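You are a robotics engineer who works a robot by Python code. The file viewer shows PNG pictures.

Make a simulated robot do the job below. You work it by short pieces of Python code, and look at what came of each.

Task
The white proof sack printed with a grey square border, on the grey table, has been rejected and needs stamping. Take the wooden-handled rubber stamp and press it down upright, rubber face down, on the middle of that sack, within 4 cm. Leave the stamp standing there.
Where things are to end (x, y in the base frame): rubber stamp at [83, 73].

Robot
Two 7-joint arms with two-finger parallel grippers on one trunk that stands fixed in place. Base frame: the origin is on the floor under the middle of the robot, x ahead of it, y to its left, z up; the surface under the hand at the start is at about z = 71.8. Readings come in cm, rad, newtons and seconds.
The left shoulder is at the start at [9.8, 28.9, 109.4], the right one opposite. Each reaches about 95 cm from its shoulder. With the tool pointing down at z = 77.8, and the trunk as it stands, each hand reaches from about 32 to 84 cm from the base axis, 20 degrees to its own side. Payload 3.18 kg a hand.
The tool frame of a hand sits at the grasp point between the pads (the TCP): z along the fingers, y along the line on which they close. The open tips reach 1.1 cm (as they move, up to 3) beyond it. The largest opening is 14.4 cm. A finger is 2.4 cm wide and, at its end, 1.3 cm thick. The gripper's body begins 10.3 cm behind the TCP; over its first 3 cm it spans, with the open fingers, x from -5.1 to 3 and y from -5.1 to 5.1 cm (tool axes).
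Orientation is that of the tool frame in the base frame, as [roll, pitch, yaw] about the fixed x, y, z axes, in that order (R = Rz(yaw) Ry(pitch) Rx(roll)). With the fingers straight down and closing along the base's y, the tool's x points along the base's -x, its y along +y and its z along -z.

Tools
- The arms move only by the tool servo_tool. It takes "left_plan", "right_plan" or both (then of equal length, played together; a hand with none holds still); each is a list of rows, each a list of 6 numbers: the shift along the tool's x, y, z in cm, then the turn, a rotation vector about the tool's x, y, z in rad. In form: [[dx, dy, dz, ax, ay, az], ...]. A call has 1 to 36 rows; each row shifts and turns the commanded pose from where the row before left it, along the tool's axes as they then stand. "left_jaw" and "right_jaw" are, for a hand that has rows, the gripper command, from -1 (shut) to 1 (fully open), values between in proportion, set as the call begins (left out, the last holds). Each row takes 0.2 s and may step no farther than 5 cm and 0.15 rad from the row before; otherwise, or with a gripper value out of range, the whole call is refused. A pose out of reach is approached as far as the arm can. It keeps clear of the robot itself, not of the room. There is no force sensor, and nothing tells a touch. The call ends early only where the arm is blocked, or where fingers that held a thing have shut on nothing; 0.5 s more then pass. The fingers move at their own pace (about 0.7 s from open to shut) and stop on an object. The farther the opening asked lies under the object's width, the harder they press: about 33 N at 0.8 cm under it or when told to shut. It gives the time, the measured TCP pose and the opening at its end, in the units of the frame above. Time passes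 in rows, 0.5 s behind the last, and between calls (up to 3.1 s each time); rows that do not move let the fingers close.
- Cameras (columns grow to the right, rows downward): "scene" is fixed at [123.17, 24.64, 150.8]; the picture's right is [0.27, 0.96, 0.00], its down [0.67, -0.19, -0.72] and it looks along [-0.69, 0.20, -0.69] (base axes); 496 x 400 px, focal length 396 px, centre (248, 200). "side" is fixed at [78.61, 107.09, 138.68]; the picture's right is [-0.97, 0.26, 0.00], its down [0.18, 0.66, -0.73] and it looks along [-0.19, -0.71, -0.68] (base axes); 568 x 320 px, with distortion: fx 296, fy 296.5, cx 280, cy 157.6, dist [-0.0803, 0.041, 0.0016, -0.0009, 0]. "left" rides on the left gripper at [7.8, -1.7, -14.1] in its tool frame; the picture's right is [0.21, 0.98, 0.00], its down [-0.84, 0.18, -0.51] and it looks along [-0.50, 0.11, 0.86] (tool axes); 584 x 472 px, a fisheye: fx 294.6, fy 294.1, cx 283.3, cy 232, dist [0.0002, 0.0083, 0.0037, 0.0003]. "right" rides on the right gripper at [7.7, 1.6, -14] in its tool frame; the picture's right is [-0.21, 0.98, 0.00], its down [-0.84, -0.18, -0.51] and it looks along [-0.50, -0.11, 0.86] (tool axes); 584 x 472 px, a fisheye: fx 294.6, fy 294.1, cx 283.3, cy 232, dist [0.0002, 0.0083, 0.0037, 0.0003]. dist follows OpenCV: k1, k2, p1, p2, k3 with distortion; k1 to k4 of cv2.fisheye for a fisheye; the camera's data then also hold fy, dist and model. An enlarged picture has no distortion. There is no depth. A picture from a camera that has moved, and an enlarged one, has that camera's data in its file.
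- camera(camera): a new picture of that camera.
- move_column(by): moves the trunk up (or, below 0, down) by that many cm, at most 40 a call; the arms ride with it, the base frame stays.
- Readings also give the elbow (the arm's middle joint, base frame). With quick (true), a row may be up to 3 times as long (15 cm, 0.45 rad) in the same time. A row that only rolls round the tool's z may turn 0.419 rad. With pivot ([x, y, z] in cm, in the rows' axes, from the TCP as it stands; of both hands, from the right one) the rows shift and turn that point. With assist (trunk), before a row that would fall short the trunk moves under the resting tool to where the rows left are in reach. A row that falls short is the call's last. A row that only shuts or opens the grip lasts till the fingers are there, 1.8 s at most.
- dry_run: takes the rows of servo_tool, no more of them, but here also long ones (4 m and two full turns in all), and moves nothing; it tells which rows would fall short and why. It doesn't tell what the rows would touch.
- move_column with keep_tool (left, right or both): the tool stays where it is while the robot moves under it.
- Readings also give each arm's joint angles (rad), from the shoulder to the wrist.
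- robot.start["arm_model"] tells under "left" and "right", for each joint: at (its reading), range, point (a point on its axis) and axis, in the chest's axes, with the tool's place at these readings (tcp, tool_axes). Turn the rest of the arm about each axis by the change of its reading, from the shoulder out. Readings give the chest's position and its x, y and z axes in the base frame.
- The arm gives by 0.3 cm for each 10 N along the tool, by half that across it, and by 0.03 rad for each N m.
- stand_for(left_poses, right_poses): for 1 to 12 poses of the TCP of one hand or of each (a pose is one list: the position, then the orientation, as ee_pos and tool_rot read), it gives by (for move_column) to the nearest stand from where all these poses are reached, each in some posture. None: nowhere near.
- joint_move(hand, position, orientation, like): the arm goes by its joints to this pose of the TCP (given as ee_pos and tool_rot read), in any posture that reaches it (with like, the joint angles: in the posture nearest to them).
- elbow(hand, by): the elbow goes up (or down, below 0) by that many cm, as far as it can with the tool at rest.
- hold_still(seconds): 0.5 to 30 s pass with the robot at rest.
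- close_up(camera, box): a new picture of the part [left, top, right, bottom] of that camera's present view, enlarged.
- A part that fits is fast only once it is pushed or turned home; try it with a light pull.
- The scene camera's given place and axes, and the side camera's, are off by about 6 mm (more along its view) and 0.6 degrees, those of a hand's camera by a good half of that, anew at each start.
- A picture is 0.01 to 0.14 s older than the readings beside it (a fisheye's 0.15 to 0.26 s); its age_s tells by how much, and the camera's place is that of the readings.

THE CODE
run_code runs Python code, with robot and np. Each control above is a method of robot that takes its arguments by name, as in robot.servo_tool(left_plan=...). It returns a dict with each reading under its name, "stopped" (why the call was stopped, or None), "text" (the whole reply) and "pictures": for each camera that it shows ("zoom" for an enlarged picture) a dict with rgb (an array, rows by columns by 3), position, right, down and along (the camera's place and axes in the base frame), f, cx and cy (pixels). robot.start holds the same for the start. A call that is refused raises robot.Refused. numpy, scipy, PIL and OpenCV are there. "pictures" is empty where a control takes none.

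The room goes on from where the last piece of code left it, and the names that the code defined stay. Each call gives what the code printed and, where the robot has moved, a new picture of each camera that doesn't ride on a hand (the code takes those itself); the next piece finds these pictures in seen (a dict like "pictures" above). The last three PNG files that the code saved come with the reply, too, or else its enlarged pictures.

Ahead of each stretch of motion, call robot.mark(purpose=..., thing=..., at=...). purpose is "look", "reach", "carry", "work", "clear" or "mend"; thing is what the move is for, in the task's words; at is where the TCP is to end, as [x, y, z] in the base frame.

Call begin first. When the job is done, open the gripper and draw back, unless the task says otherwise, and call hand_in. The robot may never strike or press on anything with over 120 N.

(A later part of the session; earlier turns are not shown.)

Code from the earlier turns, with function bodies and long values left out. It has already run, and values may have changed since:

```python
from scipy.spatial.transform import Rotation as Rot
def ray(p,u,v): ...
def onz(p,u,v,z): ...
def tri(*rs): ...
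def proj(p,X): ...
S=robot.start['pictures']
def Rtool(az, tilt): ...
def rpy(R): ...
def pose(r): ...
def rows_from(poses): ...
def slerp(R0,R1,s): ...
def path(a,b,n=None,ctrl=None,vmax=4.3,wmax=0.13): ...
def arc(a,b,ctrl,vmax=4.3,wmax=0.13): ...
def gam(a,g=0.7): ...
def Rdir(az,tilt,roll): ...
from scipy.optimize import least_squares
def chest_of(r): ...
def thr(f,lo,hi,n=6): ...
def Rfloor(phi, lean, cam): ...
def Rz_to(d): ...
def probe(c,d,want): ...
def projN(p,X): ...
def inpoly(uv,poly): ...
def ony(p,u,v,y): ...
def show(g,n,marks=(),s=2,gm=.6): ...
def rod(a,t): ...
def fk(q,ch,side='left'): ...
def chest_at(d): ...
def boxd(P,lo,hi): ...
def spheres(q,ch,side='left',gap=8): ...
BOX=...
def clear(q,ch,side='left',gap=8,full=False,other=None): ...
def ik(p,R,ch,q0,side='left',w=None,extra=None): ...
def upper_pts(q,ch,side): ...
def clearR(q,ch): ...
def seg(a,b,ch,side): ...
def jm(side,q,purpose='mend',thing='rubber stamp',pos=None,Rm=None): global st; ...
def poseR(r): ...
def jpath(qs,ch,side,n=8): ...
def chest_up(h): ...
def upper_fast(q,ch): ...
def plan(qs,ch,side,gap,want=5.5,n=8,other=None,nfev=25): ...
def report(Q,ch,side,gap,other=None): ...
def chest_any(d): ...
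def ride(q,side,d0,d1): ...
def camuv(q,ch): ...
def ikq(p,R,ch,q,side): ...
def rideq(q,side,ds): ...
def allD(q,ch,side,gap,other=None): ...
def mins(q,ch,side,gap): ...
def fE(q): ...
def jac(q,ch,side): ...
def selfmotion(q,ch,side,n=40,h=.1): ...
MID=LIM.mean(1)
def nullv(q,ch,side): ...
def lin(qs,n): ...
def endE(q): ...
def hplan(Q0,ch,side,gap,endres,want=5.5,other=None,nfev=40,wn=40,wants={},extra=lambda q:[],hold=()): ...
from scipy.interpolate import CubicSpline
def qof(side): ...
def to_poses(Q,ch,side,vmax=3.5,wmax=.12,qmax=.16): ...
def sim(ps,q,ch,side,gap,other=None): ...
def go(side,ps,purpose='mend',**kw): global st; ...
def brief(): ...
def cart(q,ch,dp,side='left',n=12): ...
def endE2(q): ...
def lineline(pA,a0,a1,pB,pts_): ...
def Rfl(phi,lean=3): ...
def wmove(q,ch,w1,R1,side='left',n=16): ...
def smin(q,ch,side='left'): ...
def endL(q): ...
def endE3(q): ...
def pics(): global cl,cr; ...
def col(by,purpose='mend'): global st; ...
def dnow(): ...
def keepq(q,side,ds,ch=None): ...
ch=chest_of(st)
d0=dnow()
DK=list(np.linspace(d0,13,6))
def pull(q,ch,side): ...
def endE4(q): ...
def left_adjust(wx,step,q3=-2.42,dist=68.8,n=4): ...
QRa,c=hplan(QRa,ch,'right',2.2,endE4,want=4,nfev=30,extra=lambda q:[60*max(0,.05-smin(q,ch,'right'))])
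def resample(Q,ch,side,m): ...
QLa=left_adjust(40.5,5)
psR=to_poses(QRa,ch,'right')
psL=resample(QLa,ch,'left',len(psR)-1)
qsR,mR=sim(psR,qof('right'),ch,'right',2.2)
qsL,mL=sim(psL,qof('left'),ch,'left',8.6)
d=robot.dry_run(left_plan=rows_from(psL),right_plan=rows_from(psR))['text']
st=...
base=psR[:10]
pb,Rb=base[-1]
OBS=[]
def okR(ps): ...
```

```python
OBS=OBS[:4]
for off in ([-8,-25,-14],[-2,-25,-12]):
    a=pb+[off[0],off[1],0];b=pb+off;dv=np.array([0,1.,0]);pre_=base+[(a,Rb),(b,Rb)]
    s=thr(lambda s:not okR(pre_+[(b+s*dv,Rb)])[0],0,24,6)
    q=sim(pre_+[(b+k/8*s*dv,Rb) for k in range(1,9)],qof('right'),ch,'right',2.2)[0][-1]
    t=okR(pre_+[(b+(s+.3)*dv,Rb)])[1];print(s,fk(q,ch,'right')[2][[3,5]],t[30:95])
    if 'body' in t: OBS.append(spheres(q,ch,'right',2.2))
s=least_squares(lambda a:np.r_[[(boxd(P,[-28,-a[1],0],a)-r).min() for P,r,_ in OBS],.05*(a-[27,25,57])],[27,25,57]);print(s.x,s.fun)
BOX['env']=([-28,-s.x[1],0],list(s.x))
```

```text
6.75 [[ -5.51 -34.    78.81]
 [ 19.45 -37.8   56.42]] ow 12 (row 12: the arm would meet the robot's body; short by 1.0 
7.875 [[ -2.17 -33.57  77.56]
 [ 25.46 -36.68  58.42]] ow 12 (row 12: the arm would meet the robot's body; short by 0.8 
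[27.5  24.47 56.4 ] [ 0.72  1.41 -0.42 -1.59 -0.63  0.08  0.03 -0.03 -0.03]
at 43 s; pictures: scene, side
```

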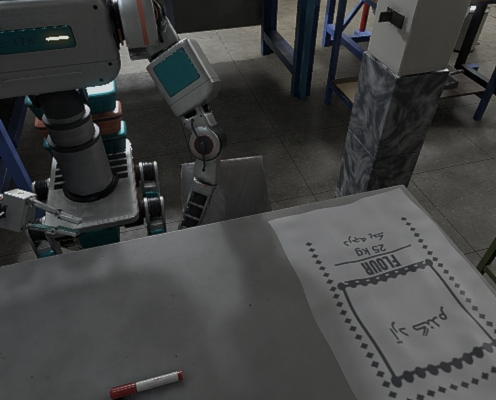

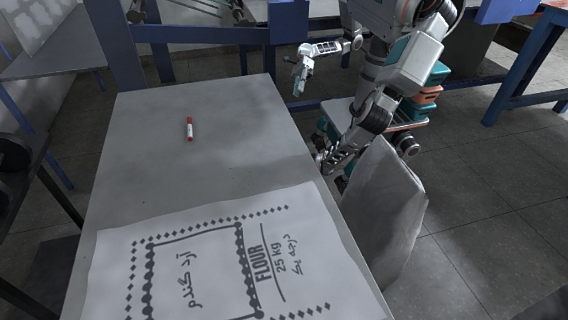

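```python
def allD(q,ch,side,gap,other=None):
    D=clear(q,ch,side,gap,True,other)
    if side=='right':
        P=upper_fast(q,ch)
        for k in ('panel','roller','bed','rail'): D[k][:3]=boxd(P,*BOX[k]).min()
    D['env']=D['env']+2.0
    return D
print('now',mins(qof('right'),ch,'right',2.2))
def endE4(q):
    r=[];Qr=keepq(q,'right',DK)
    for d,qq in zip(DK,Qr):
        D=allD(qq,chest_any(d),'right',2.2)
        r+=[max(0,(5 if k!='chest' else 2)-v.min()) for k,v in D.items()]+list(40*np.maximum(np.abs(qq[3:])-[2.41,2.5,2.1,2.6],0))
    return np.r_[r,(Qr[-1][0]+.05)*15,30*(q[1]+.0),np.maximum(np.abs(camuv(Qr[-1],chest_at(13))-[0,-15])-[45,28],0)*.3]
QRa,c=hplan(QRa,ch,'right',2.2,endE4,want=4,nfev=40,extra=lambda q:[60*max(0,.05-smin(q,ch,'right'))]);print(c,QRa[-1],fk(QRa[-1],ch,'right')[0],fk(QRa[-1],ch,'right')[2][5])
for d,q in zip(DK,keepq(QRa[-1],'right',DK)): print(round(d,1),q,fk(q,chest_any(d),'right')[2][3],mins(q,chest_any(d),'right',2.2),camuv(q,chest_any(d)))
psR=to_poses(QRa,ch,'right');psL=resample(QLa,ch,'left',len(psR)-1)
qsR,mR=sim(psR,qof('right'),ch,'right',2.2);qsL,mL=sim(psL,qof('left'),ch,'left',8.6);print(len(psR),qsR[:,1],mR,qsL[-1],mL)
print(robot.dry_run(left_plan=rows_from(psL),right_plan=rows_from(psR))['text'])
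```

```text
now {'table': 5.5, 'panel': 3.7, 'bed': -2.0, 'rail': -0.0}
3.1377739709431554 [-0.16  0.01  0.05  1.47 -1.99  1.04  0.12] [ 43.61 -12.47  50.99] [ 29.5  -31.01  60.34]
-7.4 [-0.16  0.01  0.05  1.47 -1.99  1.04  0.12] [  0.24 -29.27  76.81] {'apron': 5.8, 'plat': 7.5, 'bed': 4.7, 'rail': 6.3, 'leg': 4.8, 'env': 4.6} [ 44.74 -40.95]
-3.3 [-0.14  0.02  0.04  1.7  -2.06  1.05  0.25] [ -1.3  -29.73  73.52] {'apron': 5.8, 'plat': 7.5, 'bed': 4.6, 'rail': 6.3, 'leg': 4.8, 'env': 4.6} [ 44.74 -40.95]
0.8 [-0.11  0.04  0.03  1.9  -2.13  1.07  0.37] [ -2.33 -30.11  70.57] {'apron': 5.8, 'plat': 7.5, 'bed': 4.5, 'rail': 5.9, 'leg': 4.8, 'env': 4.6} [ 44.74 -40.95]
4.8 [-0.08  0.04  0.04  2.09 -2.19  1.09  0.46] [ -3.   -30.42  67.9 ] {'apron': 5.8, 'plat': 7.5, 'hips': 7.2, 'bed': 4.8, 'rail': 5.6, 'leg': 4.8, 'env': 4.6} [ 44.74 -40.95]
8.9 [-0.04  0.05  0.04  2.26 -2.24  1.11  0.54] [ -3.41 -30.66  65.52] {'apron': 5.8, 'plat': 7.5, 'hips': 6.6, 'bed': 4.9, 'rail': 5.3, 'leg': 4.8, 'env': 4.6} [ 44.74 -40.95]
13.0 [-0.01  0.05  0.05  2.42 -2.27  1.14  0.6 ] [ -3.62 -30.84  63.46] {'apron': 5.8, 'plat': 7.5, 'hips': 5.5, 'bed': 5.0, 'rail': 5.2, 'leg': 4.8, 'env': 4.5} [ 44.74 -40.95]
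20 [ 0.23  0.21  0.18  0.14  0.1   0.06  0.01 -0.03 -0.06 -0.07 -0.07 -0.06 -0.05 -0.03 -0.02 -0.01  0.    0.01  0.01  0.02] {'table': 4.0, 'apron': 4.9, 'plat': 5.4, 'hips': 8.9, 'panel': 4.1, 'bed': -1.3, 'boxes': 4.4, 'mast': 7.8, 'rail': 0.7, 'leg': 5.5, 'env': 3.9} [ 0.85  0.17 -2.39  0.59  0.    0.55  0.68] {'table': 8.2, 'apron': 7.4, 'plat': 6.4, 'knee': 4.0, 'env': 6.0, 'sack': 4.5}
every row is in reach
at 43 s; pictures: scene, side
```

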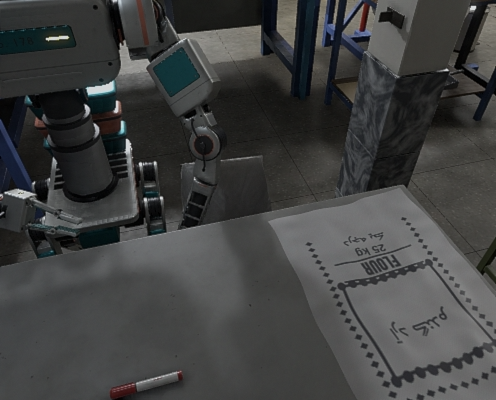

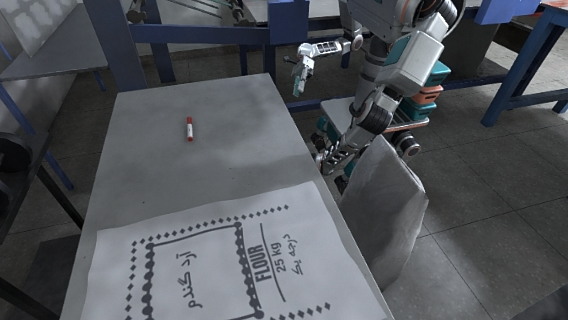

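```python
def both(psL,psR,purpose='mend',**kw):
    global st
    d=robot.dry_run(left_plan=rows_from(psL),right_plan=rows_from(psR))['text']
    if 'fall short' in d: print('NOT RUN',d);return False
    robot.mark(purpose=purpose,thing='rubber stamp',at=psL[-1][0].round(1).tolist())
    st=robot.servo_tool(left_plan=rows_from(psL),right_plan=rows_from(psR),**kw);brief();return not st['stopped']
def col(by,purpose='mend',keep='both'):
    global st
    robot.mark(purpose=purpose,thing='rubber stamp',at=(np.array(st['left_ee_pos'])+[0,0,0 if keep in('both','left') else by]).round(1).tolist())
    d=dnow();pre={s:keepq(qof(s),s,list(np.linspace(d,d-by,6)))[-1] for s in ('left','right')}
    st=robot.move_column(by=by,keep_tool=keep);brief();ch=chest_of(st);print('predicted',pre)
    print(mins(qof('left'),ch,'left',st['left_finger_gap']),mins(qof('right'),ch,'right',2.2),clearR(qof('right'),ch))
    return not st['stopped']
if both(resample(QLa,ch,'left',10),psR[:11]) and qof('right')[1]<0: col(-1)
pics()
```

```text
t 45.5 stopped None chest [6.34, 0.05, 112.42] [0.9874, 0.0, -0.1583] [-20.4, 16.5]
   left [38.1, 12.99, 30.37] [-3.032, 0.581, 1.605] gap 8.62 q [0.827, 0.185, -2.286, 0.586, -0.176, 0.555, 0.757] elbow [29.04, 33.36, 82.3]
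   right [42.38, -2.48, 62.9] [-1.84, 0.121, -0.719] gap 2.16 q [-0.302, -0.063, -0.159, 1.847, -2.131, 0.857, -0.063] elbow [-5.04, -26.14, 78.03]
t 46.5 stopped None chest [6.84, 0.0, 111.66] [0.9836, 0.0, -0.1805] [-19.4, 17.5]
   left [38.08, 13.24, 30.49] [-3.034, 0.581, 1.605] gap 8.62 q [0.89, 0.23, -2.297, 0.71, -0.157, 0.478, 0.78] elbow [30.6, 34.84, 82.73]
   right [42.37, -2.48, 62.94] [-1.841, 0.118, -0.72] gap 2.16 q [-0.302, -0.073, -0.154, 1.888, -2.169, 0.874, -0.042] elbow [-5.55, -25.79, 77.69]
predicted {'left': array([ 0.91,  0.24, -2.29,  0.74, -0.17,  0.46,  0.79]), 'right': array([-0.29, -0.06, -0.16,  1.89, -2.16,  0.87, -0.03])}
{'apron': 7.6, 'plat': 6.4, 'knee': 3.6, 'env': 5.6, 'sack': 6.4} {'table': 4.5, 'apron': 6.4, 'plat': 7.3, 'bed': 6.9, 'boxes': 4.7, 'env': 7.4} {'panel': 13.6, 'roller': 12.4, 'table': 48.3, 'head': 17.4, 'rest': (1.8, 'table')}
at 47 s; pictures: scene, side, a.png
```

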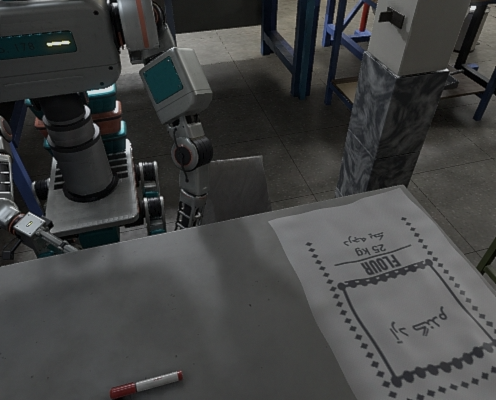

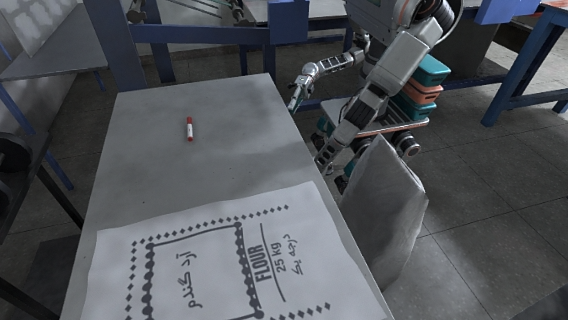

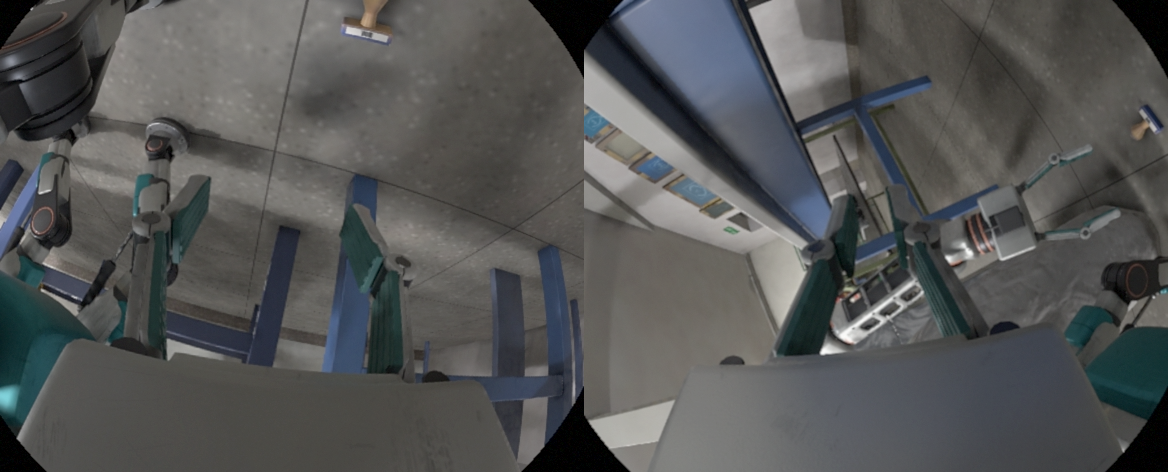

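```python
def zoomat(cam,X,half):
    p=robot.camera(camera=cam)['pictures'][cam];u,v=proj(p,X);H,W=p['rgb'].shape[:2]
    return robot.close_up(camera=cam,box=[max(0,int(u-half)),max(0,int(v-half)),min(W,int(u+half)),min(H,int(v+half))])['pictures']['zoom']
L1=zoomat('left',[43.5,15,1.5],50);show(L1,'b')
d=dnow();ds=list(np.linspace(d,d+5.4,4));ok=True
for dd,q,qr in zip(ds,keepq(qof('left'),'left',ds),keepq(qof('right'),'right',ds)):
    m=mins(q,chest_any(dd),'left',8.6);m2=mins(qr,chest_any(dd),'right',2.2);print(dd,q,m,m2);ok&=min(m.values())>3.3 and min(m2.values())>3.3
if ok: col(-5.4)
pics()
```

```text
-6.399999999999999 [ 0.89  0.23 -2.3   0.71 -0.16  0.48  0.78] {'table': 7.8, 'apron': 7.3, 'plat': 6.6, 'knee': 3.9, 'env': 5.9, 'sack': 6.5} {'table': 4.3, 'apron': 6.3, 'plat': 7.6, 'bed': 7.0, 'boxes': 4.6, 'env': 7.7}
-4.599999999999999 [ 1.02  0.3  -2.31  0.92 -0.15  0.35  0.83] {'table': 7.0, 'apron': 7.3, 'plat': 6.6, 'knee': 3.9, 'env': 5.9, 'sack': 7.0} {'table': 4.3, 'apron': 6.3, 'plat': 7.6, 'bed': 6.8, 'boxes': 4.4, 'env': 7.7}
-2.7999999999999985 [ 1.13  0.36 -2.33  1.08 -0.14  0.25  0.88] {'table': 6.0, 'apron': 7.1, 'plat': 6.6, 'knee': 3.9, 'env': 5.9, 'sack': 7.0} {'table': 4.3, 'apron': 6.3, 'plat': 7.6, 'bed': 6.8, 'boxes': 4.2, 'env': 7.7}
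-0.9999999999999982 [ 1.24  0.4  -2.35  1.22 -0.13  0.16  0.91] {'table': 5.0, 'apron': 6.8, 'plat': 6.6, 'knee': 3.9, 'env': 5.9, 'sack': 7.0} {'table': 4.3, 'apron': 6.3, 'plat': 7.6, 'bed': 6.7, 'boxes': 4.0, 'env': 7.7}
t 48.1 stopped None chest [10.26, 0.05, 106.14] [0.9377, 0.0, -0.3474] [-14.0, 22.9]
   left [38.18, 13.18, 30.45] [-3.034, 0.581, 1.605] gap 8.62 q [1.234, 0.4, -2.354, 1.215, -0.11, 0.166, 0.897] elbow [37.08, 41.03, 81.77]
   right [42.51, -2.6, 63.01] [-1.839, 0.117, -0.72] gap 2.16 q [-0.255, -0.082, -0.178, 2.126, -2.325, 0.932, 0.089] elbow [-6.1, -25.34, 74.15]
predicted {'left': array([ 1.24,  0.4 , -2.35,  1.22, -0.12,  0.16,  0.91]), 'right': array([-0.25, -0.08, -0.18,  2.13, -2.33,  0.93,  0.09])}
{'table': 5.1, 'apron': 6.9, 'plat': 6.4, 'knee': 3.6, 'env': 5.6, 'sack': 6.9} {'table': 4.5, 'apron': 6.4, 'plat': 7.3, 'bed': 6.6, 'boxes': 4.0, 'env': 7.4} {'panel': 7.8, 'roller': 7.9, 'table': 43.2, 'head': 17.6, 'rest': (1.8, 'table')}
at 48 s; pictures: scene, side, b.png, a.png
```

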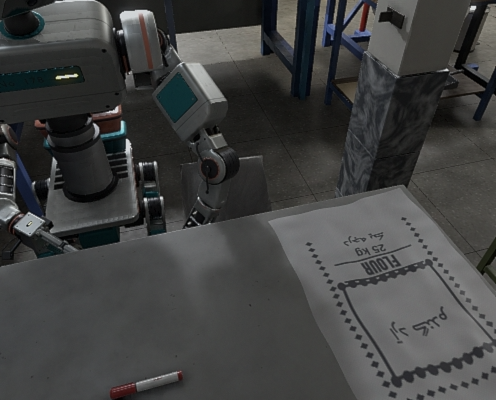

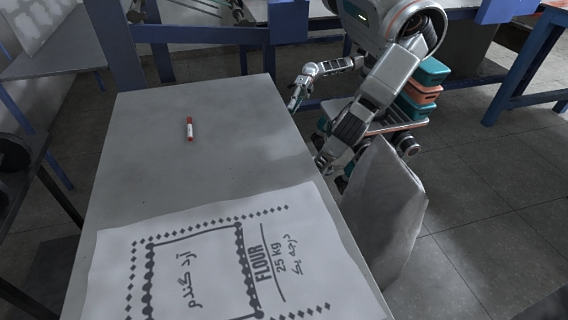

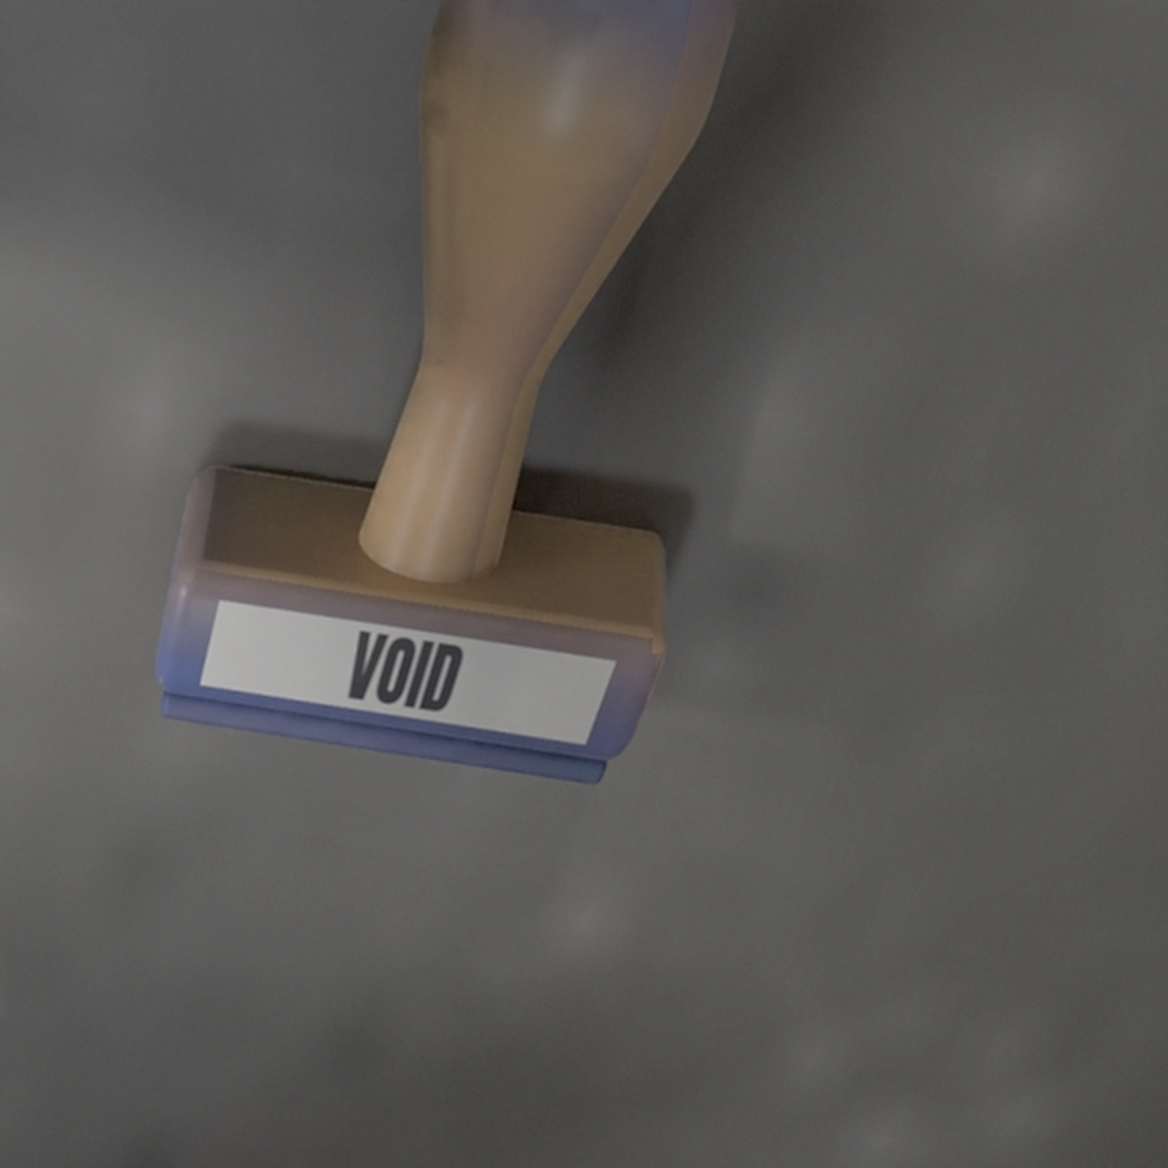

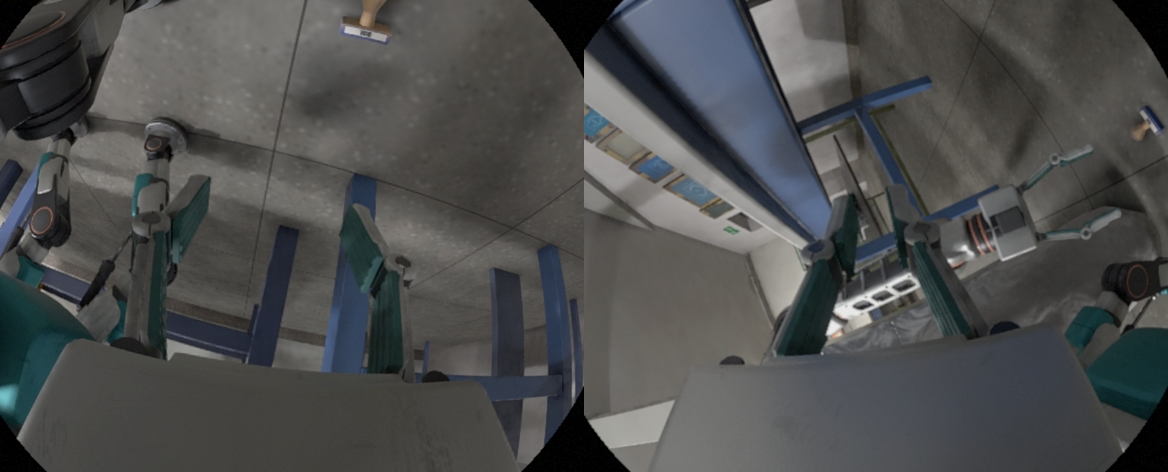

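```python
lab1=[(218,600),(616,661),(587,745),(200,684)]
print([onz(L1,u/2,v/2,2.95) for u,v in lab1],'rubber',onz(L1,161/2,716/2,2.8),onz(L1,598/2,784/2,2.8))
def chest_at(d):
    pit=0.389+0.0325*d; sh=np.array([12.75+0.64*d,0.08,104.4-1.085*d]);R=rod(np.array([0,1.,0]),pit)
    return sh-2*R[:,0],R
ch=chest_of(st);d0=dnow();print(chest_any(d0)[0],ch[0]);DK=list(np.linspace(d0,13,6))
QRa,c=hplan(lin([qof('right'),[-.12,.03,.03,1.82,-2.1,1.06,.3]],5),ch,'right',2.2,endE4,want=4,nfev=40);print(c)
for d,q in zip(DK,keepq(QRa[-1],'right',DK)): print(round(d,1),q,fk(q,chest_any(d),'right')[2][3],mins(q,chest_any(d),'right',2.2),camuv(q,chest_any(d)))
QLa=left_adjust(41,4.7)
psR=to_poses(QRa,ch,'right');psL=resample(QLa,ch,'left',len(psR)-1)
qsR,mR=sim(psR,qof('right'),ch,'right',2.2);qsL,mL=sim(psL,qof('left'),ch,'left',8.6);print(len(psR),qsR[-1],mR,qsL[-1],mL)
print(robot.dry_run(left_plan=rows_from(psL),right_plan=rows_from(psR))['text'])
```

```text
[array([40.06, 13.9 ,  2.95]), array([45.04, 14.45,  2.95]), array([45.16, 13.55,  2.95]), array([40.17, 13.01,  2.95])] rubber [39.82 12.5   2.8 ] [45.54 13.13  2.8 ]
[ 10.24   0.08 106.18] [ 10.26   0.05 106.14]
1.8058838997474012
-1.0 [-0.12  0.02  0.04  1.82 -2.1   1.08  0.28] [ -1.88 -29.69  71.74] {'apron': 5.7, 'plat': 7.6, 'bed': 4.7, 'rail': 6.2, 'leg': 4.9, 'env': 4.6} [ 45.02 -40.35]
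1.8 [-0.1   0.03  0.04  1.95 -2.15  1.09  0.35] [ -2.47 -29.89  69.8 ] {'apron': 5.7, 'plat': 7.6, 'hips': 7.7, 'bed': 4.9, 'rail': 6.1, 'leg': 4.9, 'env': 4.6} [ 45.02 -40.35]
4.6 [-0.08  0.03  0.04  2.07 -2.18  1.11  0.41] [ -2.91 -30.07  67.99] {'apron': 5.7, 'plat': 7.6, 'hips': 7.2, 'bed': 4.9, 'rail': 5.9, 'leg': 4.9, 'env': 4.6} [ 45.02 -40.35]
7.4 [-0.06  0.04  0.05  2.19 -2.22  1.13  0.46] [ -3.22 -30.22  66.3 ] {'apron': 5.7, 'plat': 7.6, 'hips': 6.7, 'bed': 5.0, 'rail': 5.8, 'leg': 4.9, 'env': 4.6} [ 45.02 -40.35]
10.2 [-0.04  0.04  0.05  2.31 -2.25  1.14  0.51] [ -3.44 -30.35  64.75] {'apron': 5.7, 'plat': 7.6, 'hips': 6.3, 'bed': 5.0, 'rail': 5.6, 'leg': 4.9, 'env': 4.6} [ 45.02 -40.35]
13.0 [-0.01  0.04  0.06  2.42 -2.27  1.16  0.55] [ -3.56 -30.46  63.36] {'apron': 5.7, 'plat': 7.6, 'hips': 5.2, 'bed': 5.1, 'rail': 5.5, 'leg': 4.9, 'env': 4.2} [ 45.02 -40.35]
[ 1.23  0.4  -2.35  1.22 -0.11  0.17  0.9 ] [38.15 13.09 30.5 ] [-0.09 -0.55 -0.83] {'table': 5.1, 'apron': 6.9, 'plat': 6.4, 'knee': 3.6, 'env': 5.6, 'sack': 6.9}
[ 1.23  0.38 -2.37  1.17 -0.1   0.2   0.91] [38.48 13.47 29.79] [-0.1  -0.54 -0.84] {'table': 4.7, 'apron': 6.5, 'plat': 6.9, 'knee': 4.0, 'env': 6.0, 'sack': 6.8}
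[ 1.2   0.34 -2.39  1.07 -0.09  0.26  0.93] [38.5  13.93 28.07] [-0.12 -0.53 -0.84] {'table': 4.9, 'apron': 6.5, 'plat': 7.2, 'knee': 4.0, 'env': 6.0, 'sack': 6.5}
[ 1.12  0.27 -2.39  0.88 -0.08  0.34  0.93] [38.76 14.36 24.93] [-0.11 -0.51 -0.85] {'table': 6.4, 'apron': 7.4, 'knee': 4.3, 'env': 6.3, 'sack': 6.2}
[ 0.99  0.18 -2.36  0.59 -0.06  0.42  0.91] [39.52 14.97 21.08] [-0.06 -0.48 -0.88] {'knee': 5.1, 'env': 7.1, 'sack': 4.7}
 keep -1.0 [ 0.99  0.18 -2.36  0.59 -0.06  0.42  0.91] {'knee': 5.0, 'env': 7.0, 'sack': 4.6}
 keep 1.4 [ 1.16  0.28 -2.36  0.89 -0.04  0.24  0.96] {'table': 6.7, 'knee': 5.0, 'env': 7.0, 'sack': 5.3}
 keep 3.7 [ 1.3   0.35 -2.37  1.1  -0.02  0.1   1.  ] {'table': 3.8, 'apron': 7.2, 'knee': 5.0, 'env': 7.0, 'sack': 5.3}
7 [-0.12  0.    0.06  1.82 -2.12  1.1   0.26] {'table': 5.2, 'apron': 5.0, 'plat': 5.2, 'hips': 8.2, 'bed': 5.2, 'boxes': 4.5, 'rail': 6.1, 'leg': 4.8, 'env': 4.1} [ 0.99  0.18 -2.35  0.59 -0.07  0.42  0.92] {'table': 4.7, 'apron': 6.4, 'plat': 7.0, 'knee': 4.0, 'env': 6.0, 'sack': 4.7}
every row is in reach
at 48 s; pictures: scene, side
```

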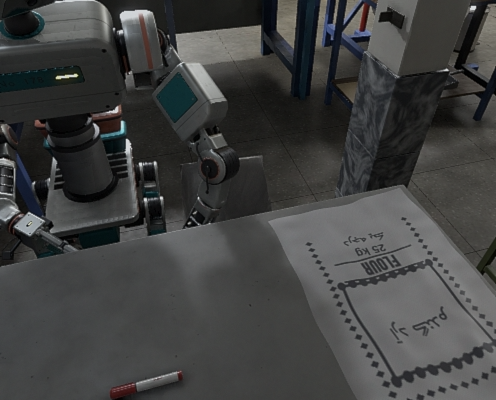

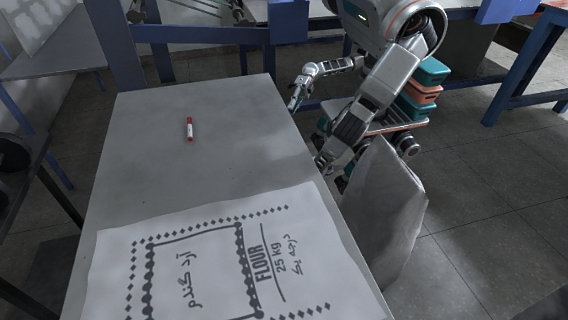

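```python
def safe_col(by,lim=3.0,purpose='mend',gap=8.6):
    d=dnow();ds=list(np.linspace(d,d-by,4));ok=True
    for dd,q,qr in zip(ds,keepq(qof('left'),'left',ds),keepq(qof('right'),'right',ds)):
        m=mins(q,chest_any(dd),'left',gap);m2=mins(qr,chest_any(dd),'right',2.2)
        if min(list(m.values())+[9])<lim or min(m2.values())<lim: ok=False;print('TOO TIGHT',dd,q,m,m2)
    return ok and col(by,purpose)
if both(resample(QLa,ch,'left',8),resample(QRa,ch,'right',8)): safe_col(-4.5)
pics()
QLa=left_adjust(41,4.5)
```

```text
t 50.2 stopped None chest [10.24, 0.04, 106.15] [0.9379, 0.0, -0.3469] [-14.0, 22.9]
   left [39.36, 14.98, 20.97] [-2.981, 0.481, 1.786] gap 8.62 q [0.972, 0.192, -2.286, 0.599, -0.176, 0.417, 0.963] elbow [31.45, 33.49, 74.72]
   right [44.36, -12.41, 52.06] [-1.996, 0.545, -0.884] gap 2.16 q [-0.124, 0.012, 0.051, 1.815, -2.11, 1.087, 0.271] elbow [-2.03, -29.57, 71.5]
t 51.7 stopped None chest [13.5, -0.11, 101.6] [0.8652, 0.0, -0.5015] [-9.5, 27.4]
   left [39.44, 15.01, 21.04] [-2.986, 0.478, 1.786] gap 8.62 q [1.302, 0.363, -2.342, 1.098, -0.168, 0.098, 1.124] elbow [38.14, 39.62, 74.31]
   right [44.41, -12.41, 52.1] [-2.001, 0.543, -0.885] gap 2.16 q [-0.073, 0.01, 0.056, 2.03, -2.183, 1.119, 0.372] elbow [-2.34, -29.34, 68.71]
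predicted {'left': array([ 1.28,  0.36, -2.35,  1.09, -0.14,  0.11,  1.09]), 'right': array([-0.09,  0.02,  0.05,  2.02, -2.17,  1.11,  0.38])}
{'table': 4.1, 'apron': 7.4, 'knee': 5.1, 'env': 7.1, 'sack': 5.4} {'apron': 5.7, 'plat': 7.7, 'hips': 7.4, 'bed': 5.1, 'rail': 6.1, 'leg': 4.8, 'env': 4.7} {'panel': 3.7, 'roller': 4.9, 'table': 37.8, 'head': 18.2, 'rest': (0.1, 'apron')}
[ 1.3   0.36 -2.34  1.1  -0.17  0.1   1.12] [39.49 14.9  21.08] [-0.05 -0.48 -0.88] {'table': 4.1, 'apron': 7.4, 'knee': 5.1, 'env': 7.1, 'sack': 5.4}
[ 1.29  0.31 -2.39  1.02 -0.14  0.16  1.15] [39.07 14.98 19.83] [-0.09 -0.46 -0.88] {'table': 4.0, 'apron': 7.1, 'knee': 4.7, 'env': 6.7, 'sack': 5.3}
[ 1.26  0.26 -2.42  0.89 -0.13  0.26  1.17] [38.67 14.89 18.3 ] [-0.13 -0.46 -0.88] {'table': 4.6, 'apron': 7.3, 'knee': 4.3, 'env': 6.3, 'sack': 5.2}
[ 1.18  0.22 -2.38  0.74 -0.13  0.38  1.13] [38.34 14.54 16.83] [-0.14 -0.48 -0.87] {'table': 6.5, 'knee': 4.1, 'env': 6.1, 'sack': 4.6}
[ 1.09  0.19 -2.29  0.59 -0.11  0.47  1.03] [38.03 14.04 15.52] [-0.11 -0.52 -0.85] {'knee': 3.8, 'env': 5.8, 'sack': 3.5}
 keep 3.5 [ 1.09  0.19 -2.29  0.59 -0.11  0.47  1.03] {'knee': 5.5, 'env': 7.5, 'sack': 4.2}
 keep 5.8 [ 1.25  0.3  -2.3   0.88 -0.1   0.29  1.1 ] {'table': 5.0, 'apron': 7.8, 'knee': 5.5, 'env': 7.5, 'sack': 5.0}
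 keep 8.0 [ 1.39  0.37 -2.32  1.09 -0.08  0.16  1.14] {'table': 2.3, 'apron': 5.3, 'knee': 5.5, 'env': 7.5, 'sack': 5.0}
at 52 s; pictures: scene, side, a.png
```

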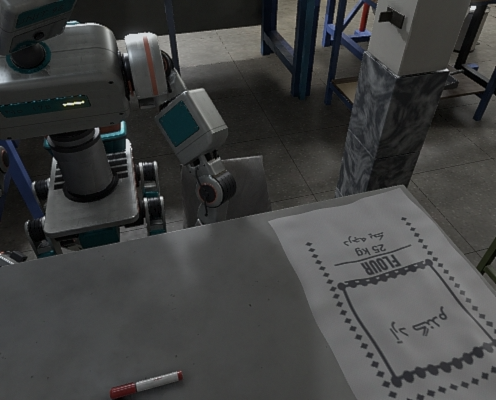

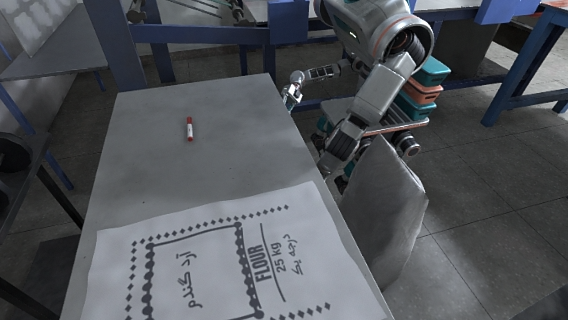

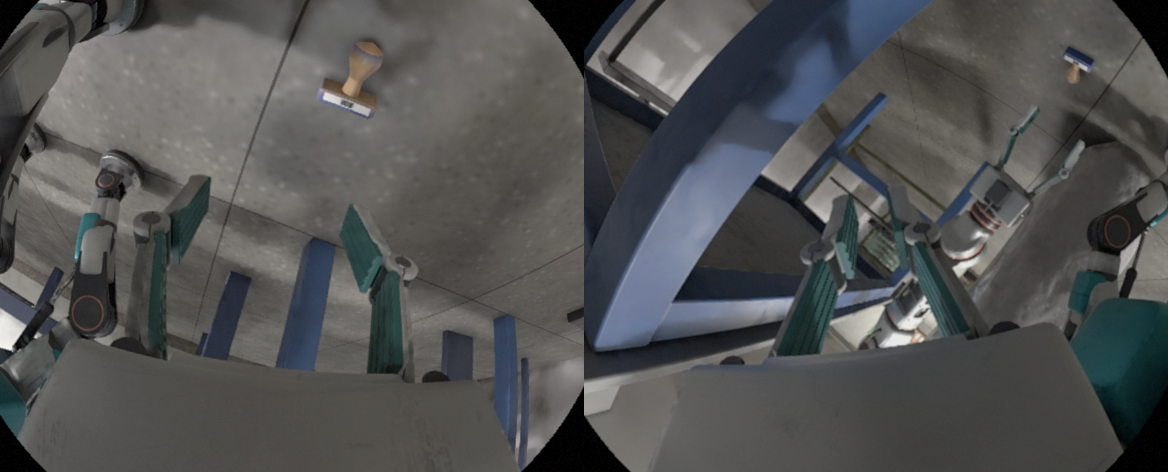

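```python
ch=chest_of(st);_,_,pt,ax=fk(qof('left'),ch);u=(pt[2]-pt[1])/np.linalg.norm(pt[2]-pt[1]);b=np.cross(u,ax[1])
mk=[pt[1]+s*ax[1]+4.8*(np.cos(t)*u+np.sin(t)*b) for s in (-6.5,6.5) for t in np.linspace(0,6.28,24)]+[pt[1]+10*u+5*(i*ax[1]+j*b) for i in(-1,1) for j in (-1,1)]
uu,vv=proj(S['side'],pt[1]);g=robot.close_up(camera='side',box=[int(uu-70),int(vv-38),int(uu+70),int(vv+42)])['pictures']['zoom'];show(g,'a',mk)
L2=zoomat('left',[42.5,16,1.5],60);show(L2,'b')
for d in (8,11,12,13): print(d,clearR(keepq(qof('right'),'right',list(np.linspace(dnow(),d,5)))[-1],chest_any(d)))
QLa=left_adjust(39,4.2,q3=-2.33,dist=69.1)
```

```text
8 {'panel': 2.0, 'roller': 5.3, 'table': 32.8, 'head': 18.4, 'rest': (-0.7, 'apron')}
11 {'panel': 1.2, 'roller': 6.4, 'table': 29.1, 'head': 18.5, 'rest': (-0.7, 'apron')}
12 {'panel': 0.9, 'roller': 6.6, 'table': 27.9, 'head': 18.6, 'rest': (-0.7, 'apron')}
13 {'panel': 0.9, 'roller': 7.0, 'table': 26.7, 'head': 18.5, 'rest': (-0.7, 'apron')}
[ 1.3   0.36 -2.34  1.1  -0.17  0.1   1.12] [39.49 14.9  21.08] [-0.05 -0.48 -0.88] {'table': 4.1, 'apron': 7.4, 'knee': 5.1, 'env': 7.1, 'sack': 5.4}
[ 1.29  0.33 -2.37  1.04 -0.15  0.15  1.14] [39.04 14.96 20.29] [-0.08 -0.47 -0.88] {'table': 4.1, 'apron': 7.3, 'knee': 4.7, 'env': 6.7, 'sack': 5.2}
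[ 1.25  0.29 -2.37  0.93 -0.15  0.24  1.14] [38.58 14.92 18.84] [-0.11 -0.47 -0.87] {'table': 4.8, 'apron': 7.6, 'knee': 4.2, 'env': 6.2, 'sack': 4.9}
[ 1.17  0.24 -2.34  0.77 -0.15  0.33  1.1 ] [38.3  14.71 16.73] [-0.12 -0.48 -0.87] {'table': 6.8, 'knee': 4.0, 'env': 6.0, 'sack': 4.4}
[ 1.07  0.17 -2.28  0.56 -0.14  0.41  1.02] [38.07 14.45 14.37] [-0.09 -0.48 -0.87] {'knee': 3.8, 'env': 5.8, 'sack': 2.8}
 keep 3.5 [ 1.07  0.17 -2.28  0.56 -0.14  0.41  1.02] {'knee': 5.5, 'env': 7.4, 'sack': 3.5}
 keep 5.6 [ 1.22  0.28 -2.29  0.85 -0.13  0.23  1.09] {'table': 5.7, 'knee': 5.5, 'env': 7.5, 'sack': 4.7}
 keep 7.7 [ 1.35  0.35 -2.32  1.04 -0.11  0.11  1.14] {'table': 3.0, 'apron': 6.0, 'knee': 5.5, 'env': 7.5, 'sack': 5.0}
at 52 s; pictures: a.png, b.png
```

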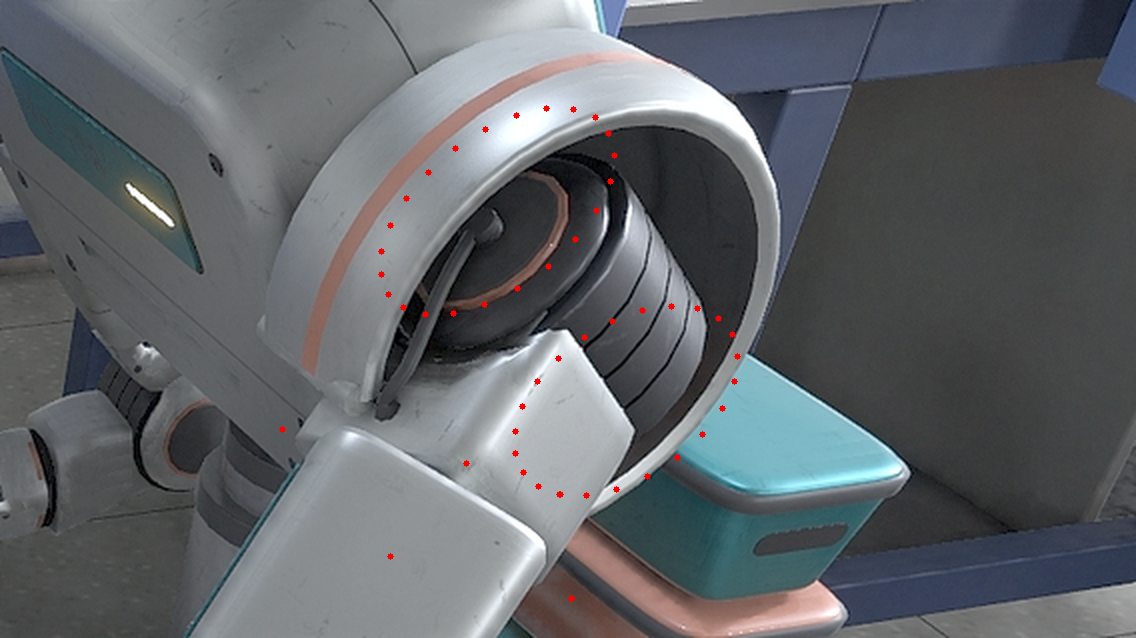

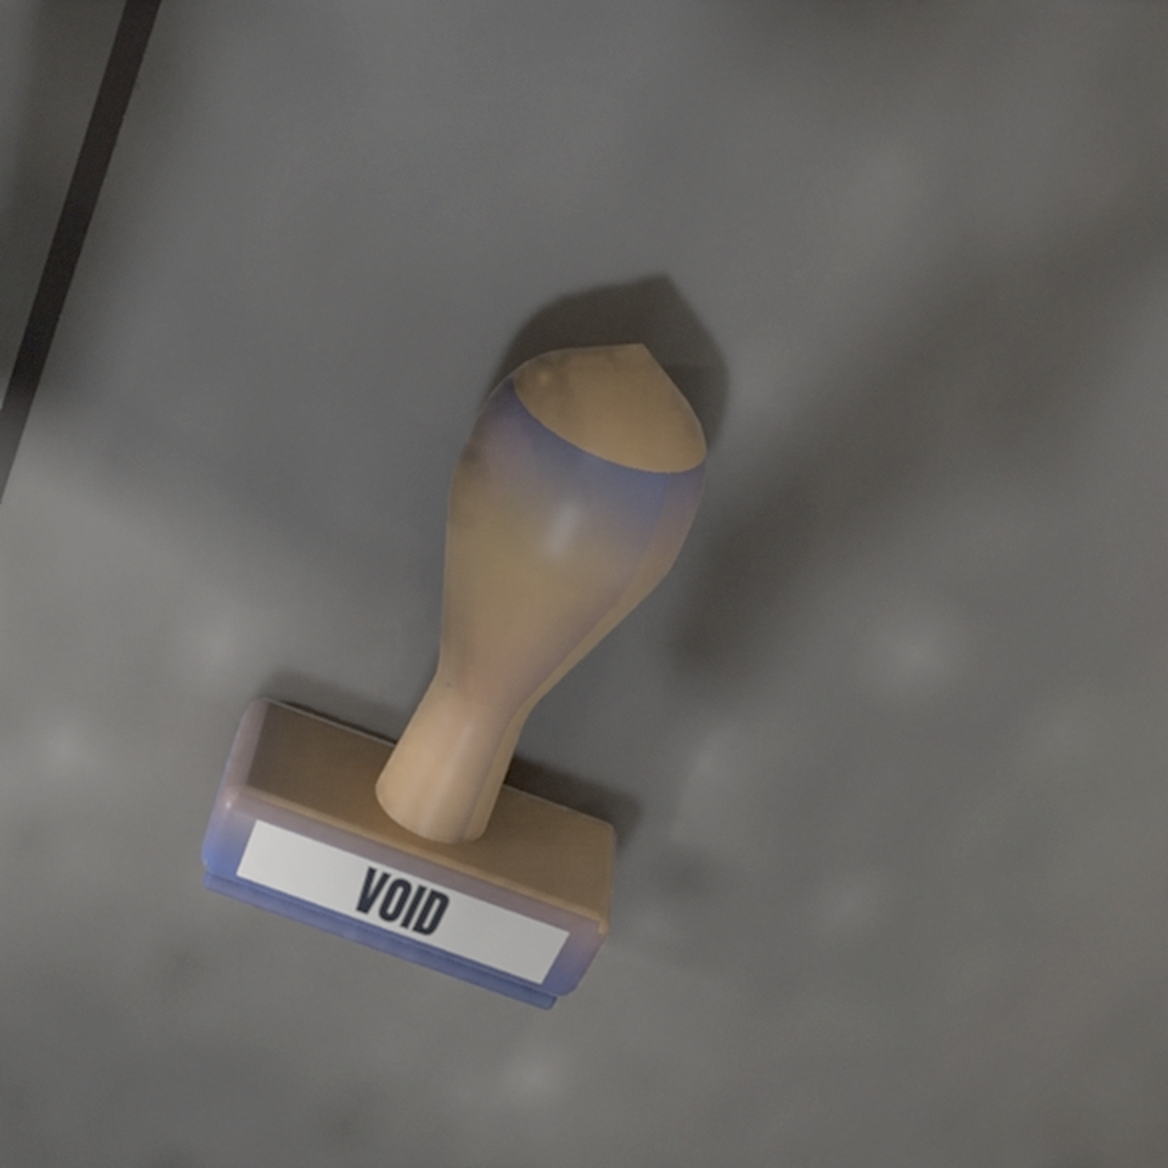

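```python
lab2=[(255,820),(570,934),(542,984),(236,877)]
print([onz(L2,u/2,v/2,2.95) for u,v in lab2]);print([tri(ray(L1,a[0]/2,a[1]/2),ray(L2,b[0]/2,b[1]/2)) for a,b in zip(lab1,lab2)])
QLa=left_adjust(39.7,4.0,q3=-2.35,dist=69.0)
if go('left',resample(QLa,ch,'left',7)): safe_col(-4.0,2.8)
pics();ch=chest_of(st)
L3=zoomat('left',[42.5,16,1.5],65);show(L3,'b')
```

```text
[array([39.96, 13.59,  2.95]), array([44.98, 14.14,  2.95]), array([45.07, 13.26,  2.95]), array([40.09, 12.68,  2.95])]
[(array([39.86, 14.55,  4.67]), [0.08, 0.08]), (array([44.64, 14.94,  4.41]), [0.1, 0.1]), (array([44.8 , 14.  ,  4.19]), [0.1, 0.1]), (array([39.97, 13.74,  4.76]), [0.08, 0.08])]
[ 1.3   0.36 -2.34  1.1  -0.17  0.1   1.12] [39.49 14.9  21.08] [-0.05 -0.48 -0.88] {'table': 4.1, 'apron': 7.4, 'knee': 5.1, 'env': 7.1, 'sack': 5.4}
[ 1.29  0.32 -2.37  1.02 -0.16  0.16  1.14] [39.18 14.98 19.79] [-0.08 -0.46 -0.88] {'table': 4.2, 'apron': 7.3, 'knee': 4.8, 'env': 6.8, 'sack': 5.3}
[ 1.24  0.26 -2.39  0.88 -0.15  0.25  1.14] [38.83 14.96 18.05] [-0.11 -0.46 -0.88] {'table': 5.1, 'apron': 7.7, 'knee': 4.4, 'env': 6.4, 'sack': 5.2}
[ 1.17  0.22 -2.35  0.73 -0.15  0.35  1.09] [38.5  14.78 16.27] [-0.12 -0.47 -0.88] {'table': 7.0, 'knee': 4.1, 'env': 6.1, 'sack': 4.6}
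[ 1.08  0.18 -2.28  0.57 -0.15  0.43  1.01] [38.14 14.52 14.65] [-0.09 -0.48 -0.87] {'knee': 3.8, 'env': 5.8, 'sack': 3.1}
 keep 3.5 [ 1.08  0.18 -2.28  0.57 -0.15  0.43  1.01] {'knee': 5.5, 'env': 7.5, 'sack': 3.8}
 keep 5.5 [ 1.22  0.28 -2.3   0.84 -0.14  0.26  1.08] {'table': 5.6, 'knee': 5.5, 'env': 7.5, 'sack': 4.9}
 keep 7.5 [ 1.35  0.34 -2.32  1.03 -0.12  0.13  1.13] {'table': 3.0, 'apron': 6.0, 'knee': 5.5, 'env': 7.5, 'sack': 5.2}
t 53.6 stopped None chest [13.49, -0.11, 101.6] [0.8653, 0.0, -0.5012] [-9.5, 27.4]
   left [37.96, 14.63, 14.65] [-2.887, 0.455, 1.896] gap 8.62 q [1.077, 0.176, -2.283, 0.565, -0.169, 0.433, 1.026] elbow [32.27, 32.98, 68.43]
   right [44.37, -12.41, 52.03] [-1.999, 0.544, -0.885] gap 2.16 q [-0.073, 0.01, 0.056, 2.028, -2.18, 1.119, 0.37] elbow [-2.34, -29.34, 68.71]
t 55.3 stopped None chest [16.17, 0.07, 97.55] [0.7774, 0.0, -0.6291] [-5.5, 31.4]
   left [37.96, 14.65, 14.64] [-2.898, 0.459, 1.89] gap 8.62 q [1.37, 0.344, -2.318, 1.033, -0.115, 0.131, 1.114] elbow [38.41, 38.75, 68.1]
   right [44.32, -12.43, 52.07] [-1.999, 0.544, -0.885] gap 2.16 q [-0.016, 0.016, 0.061, 2.199, -2.227, 1.145, 0.447] elbow [-3.25, -29.56, 66.57]
predicted {'left': array([ 1.35,  0.34, -2.33,  1.03, -0.13,  0.14,  1.15]), 'right': array([-0.04,  0.01,  0.06,  2.2 , -2.23,  1.14,  0.45])}
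{'table': 3.6, 'apron': 6.6, 'knee': 3.6, 'env': 5.6, 'sack': 3.7} {'apron': 5.7, 'plat': 7.6, 'hips': 6.6, 'bed': 5.2, 'rail': 6.1, 'leg': 4.9, 'env': 4.6} {'panel': 2.1, 'roller': 5.0, 'table': 33.2, 'head': 18.5, 'rest': (0.1, 'apron')}
at 55 s; pictures: scene, side, a.png, b.png
```

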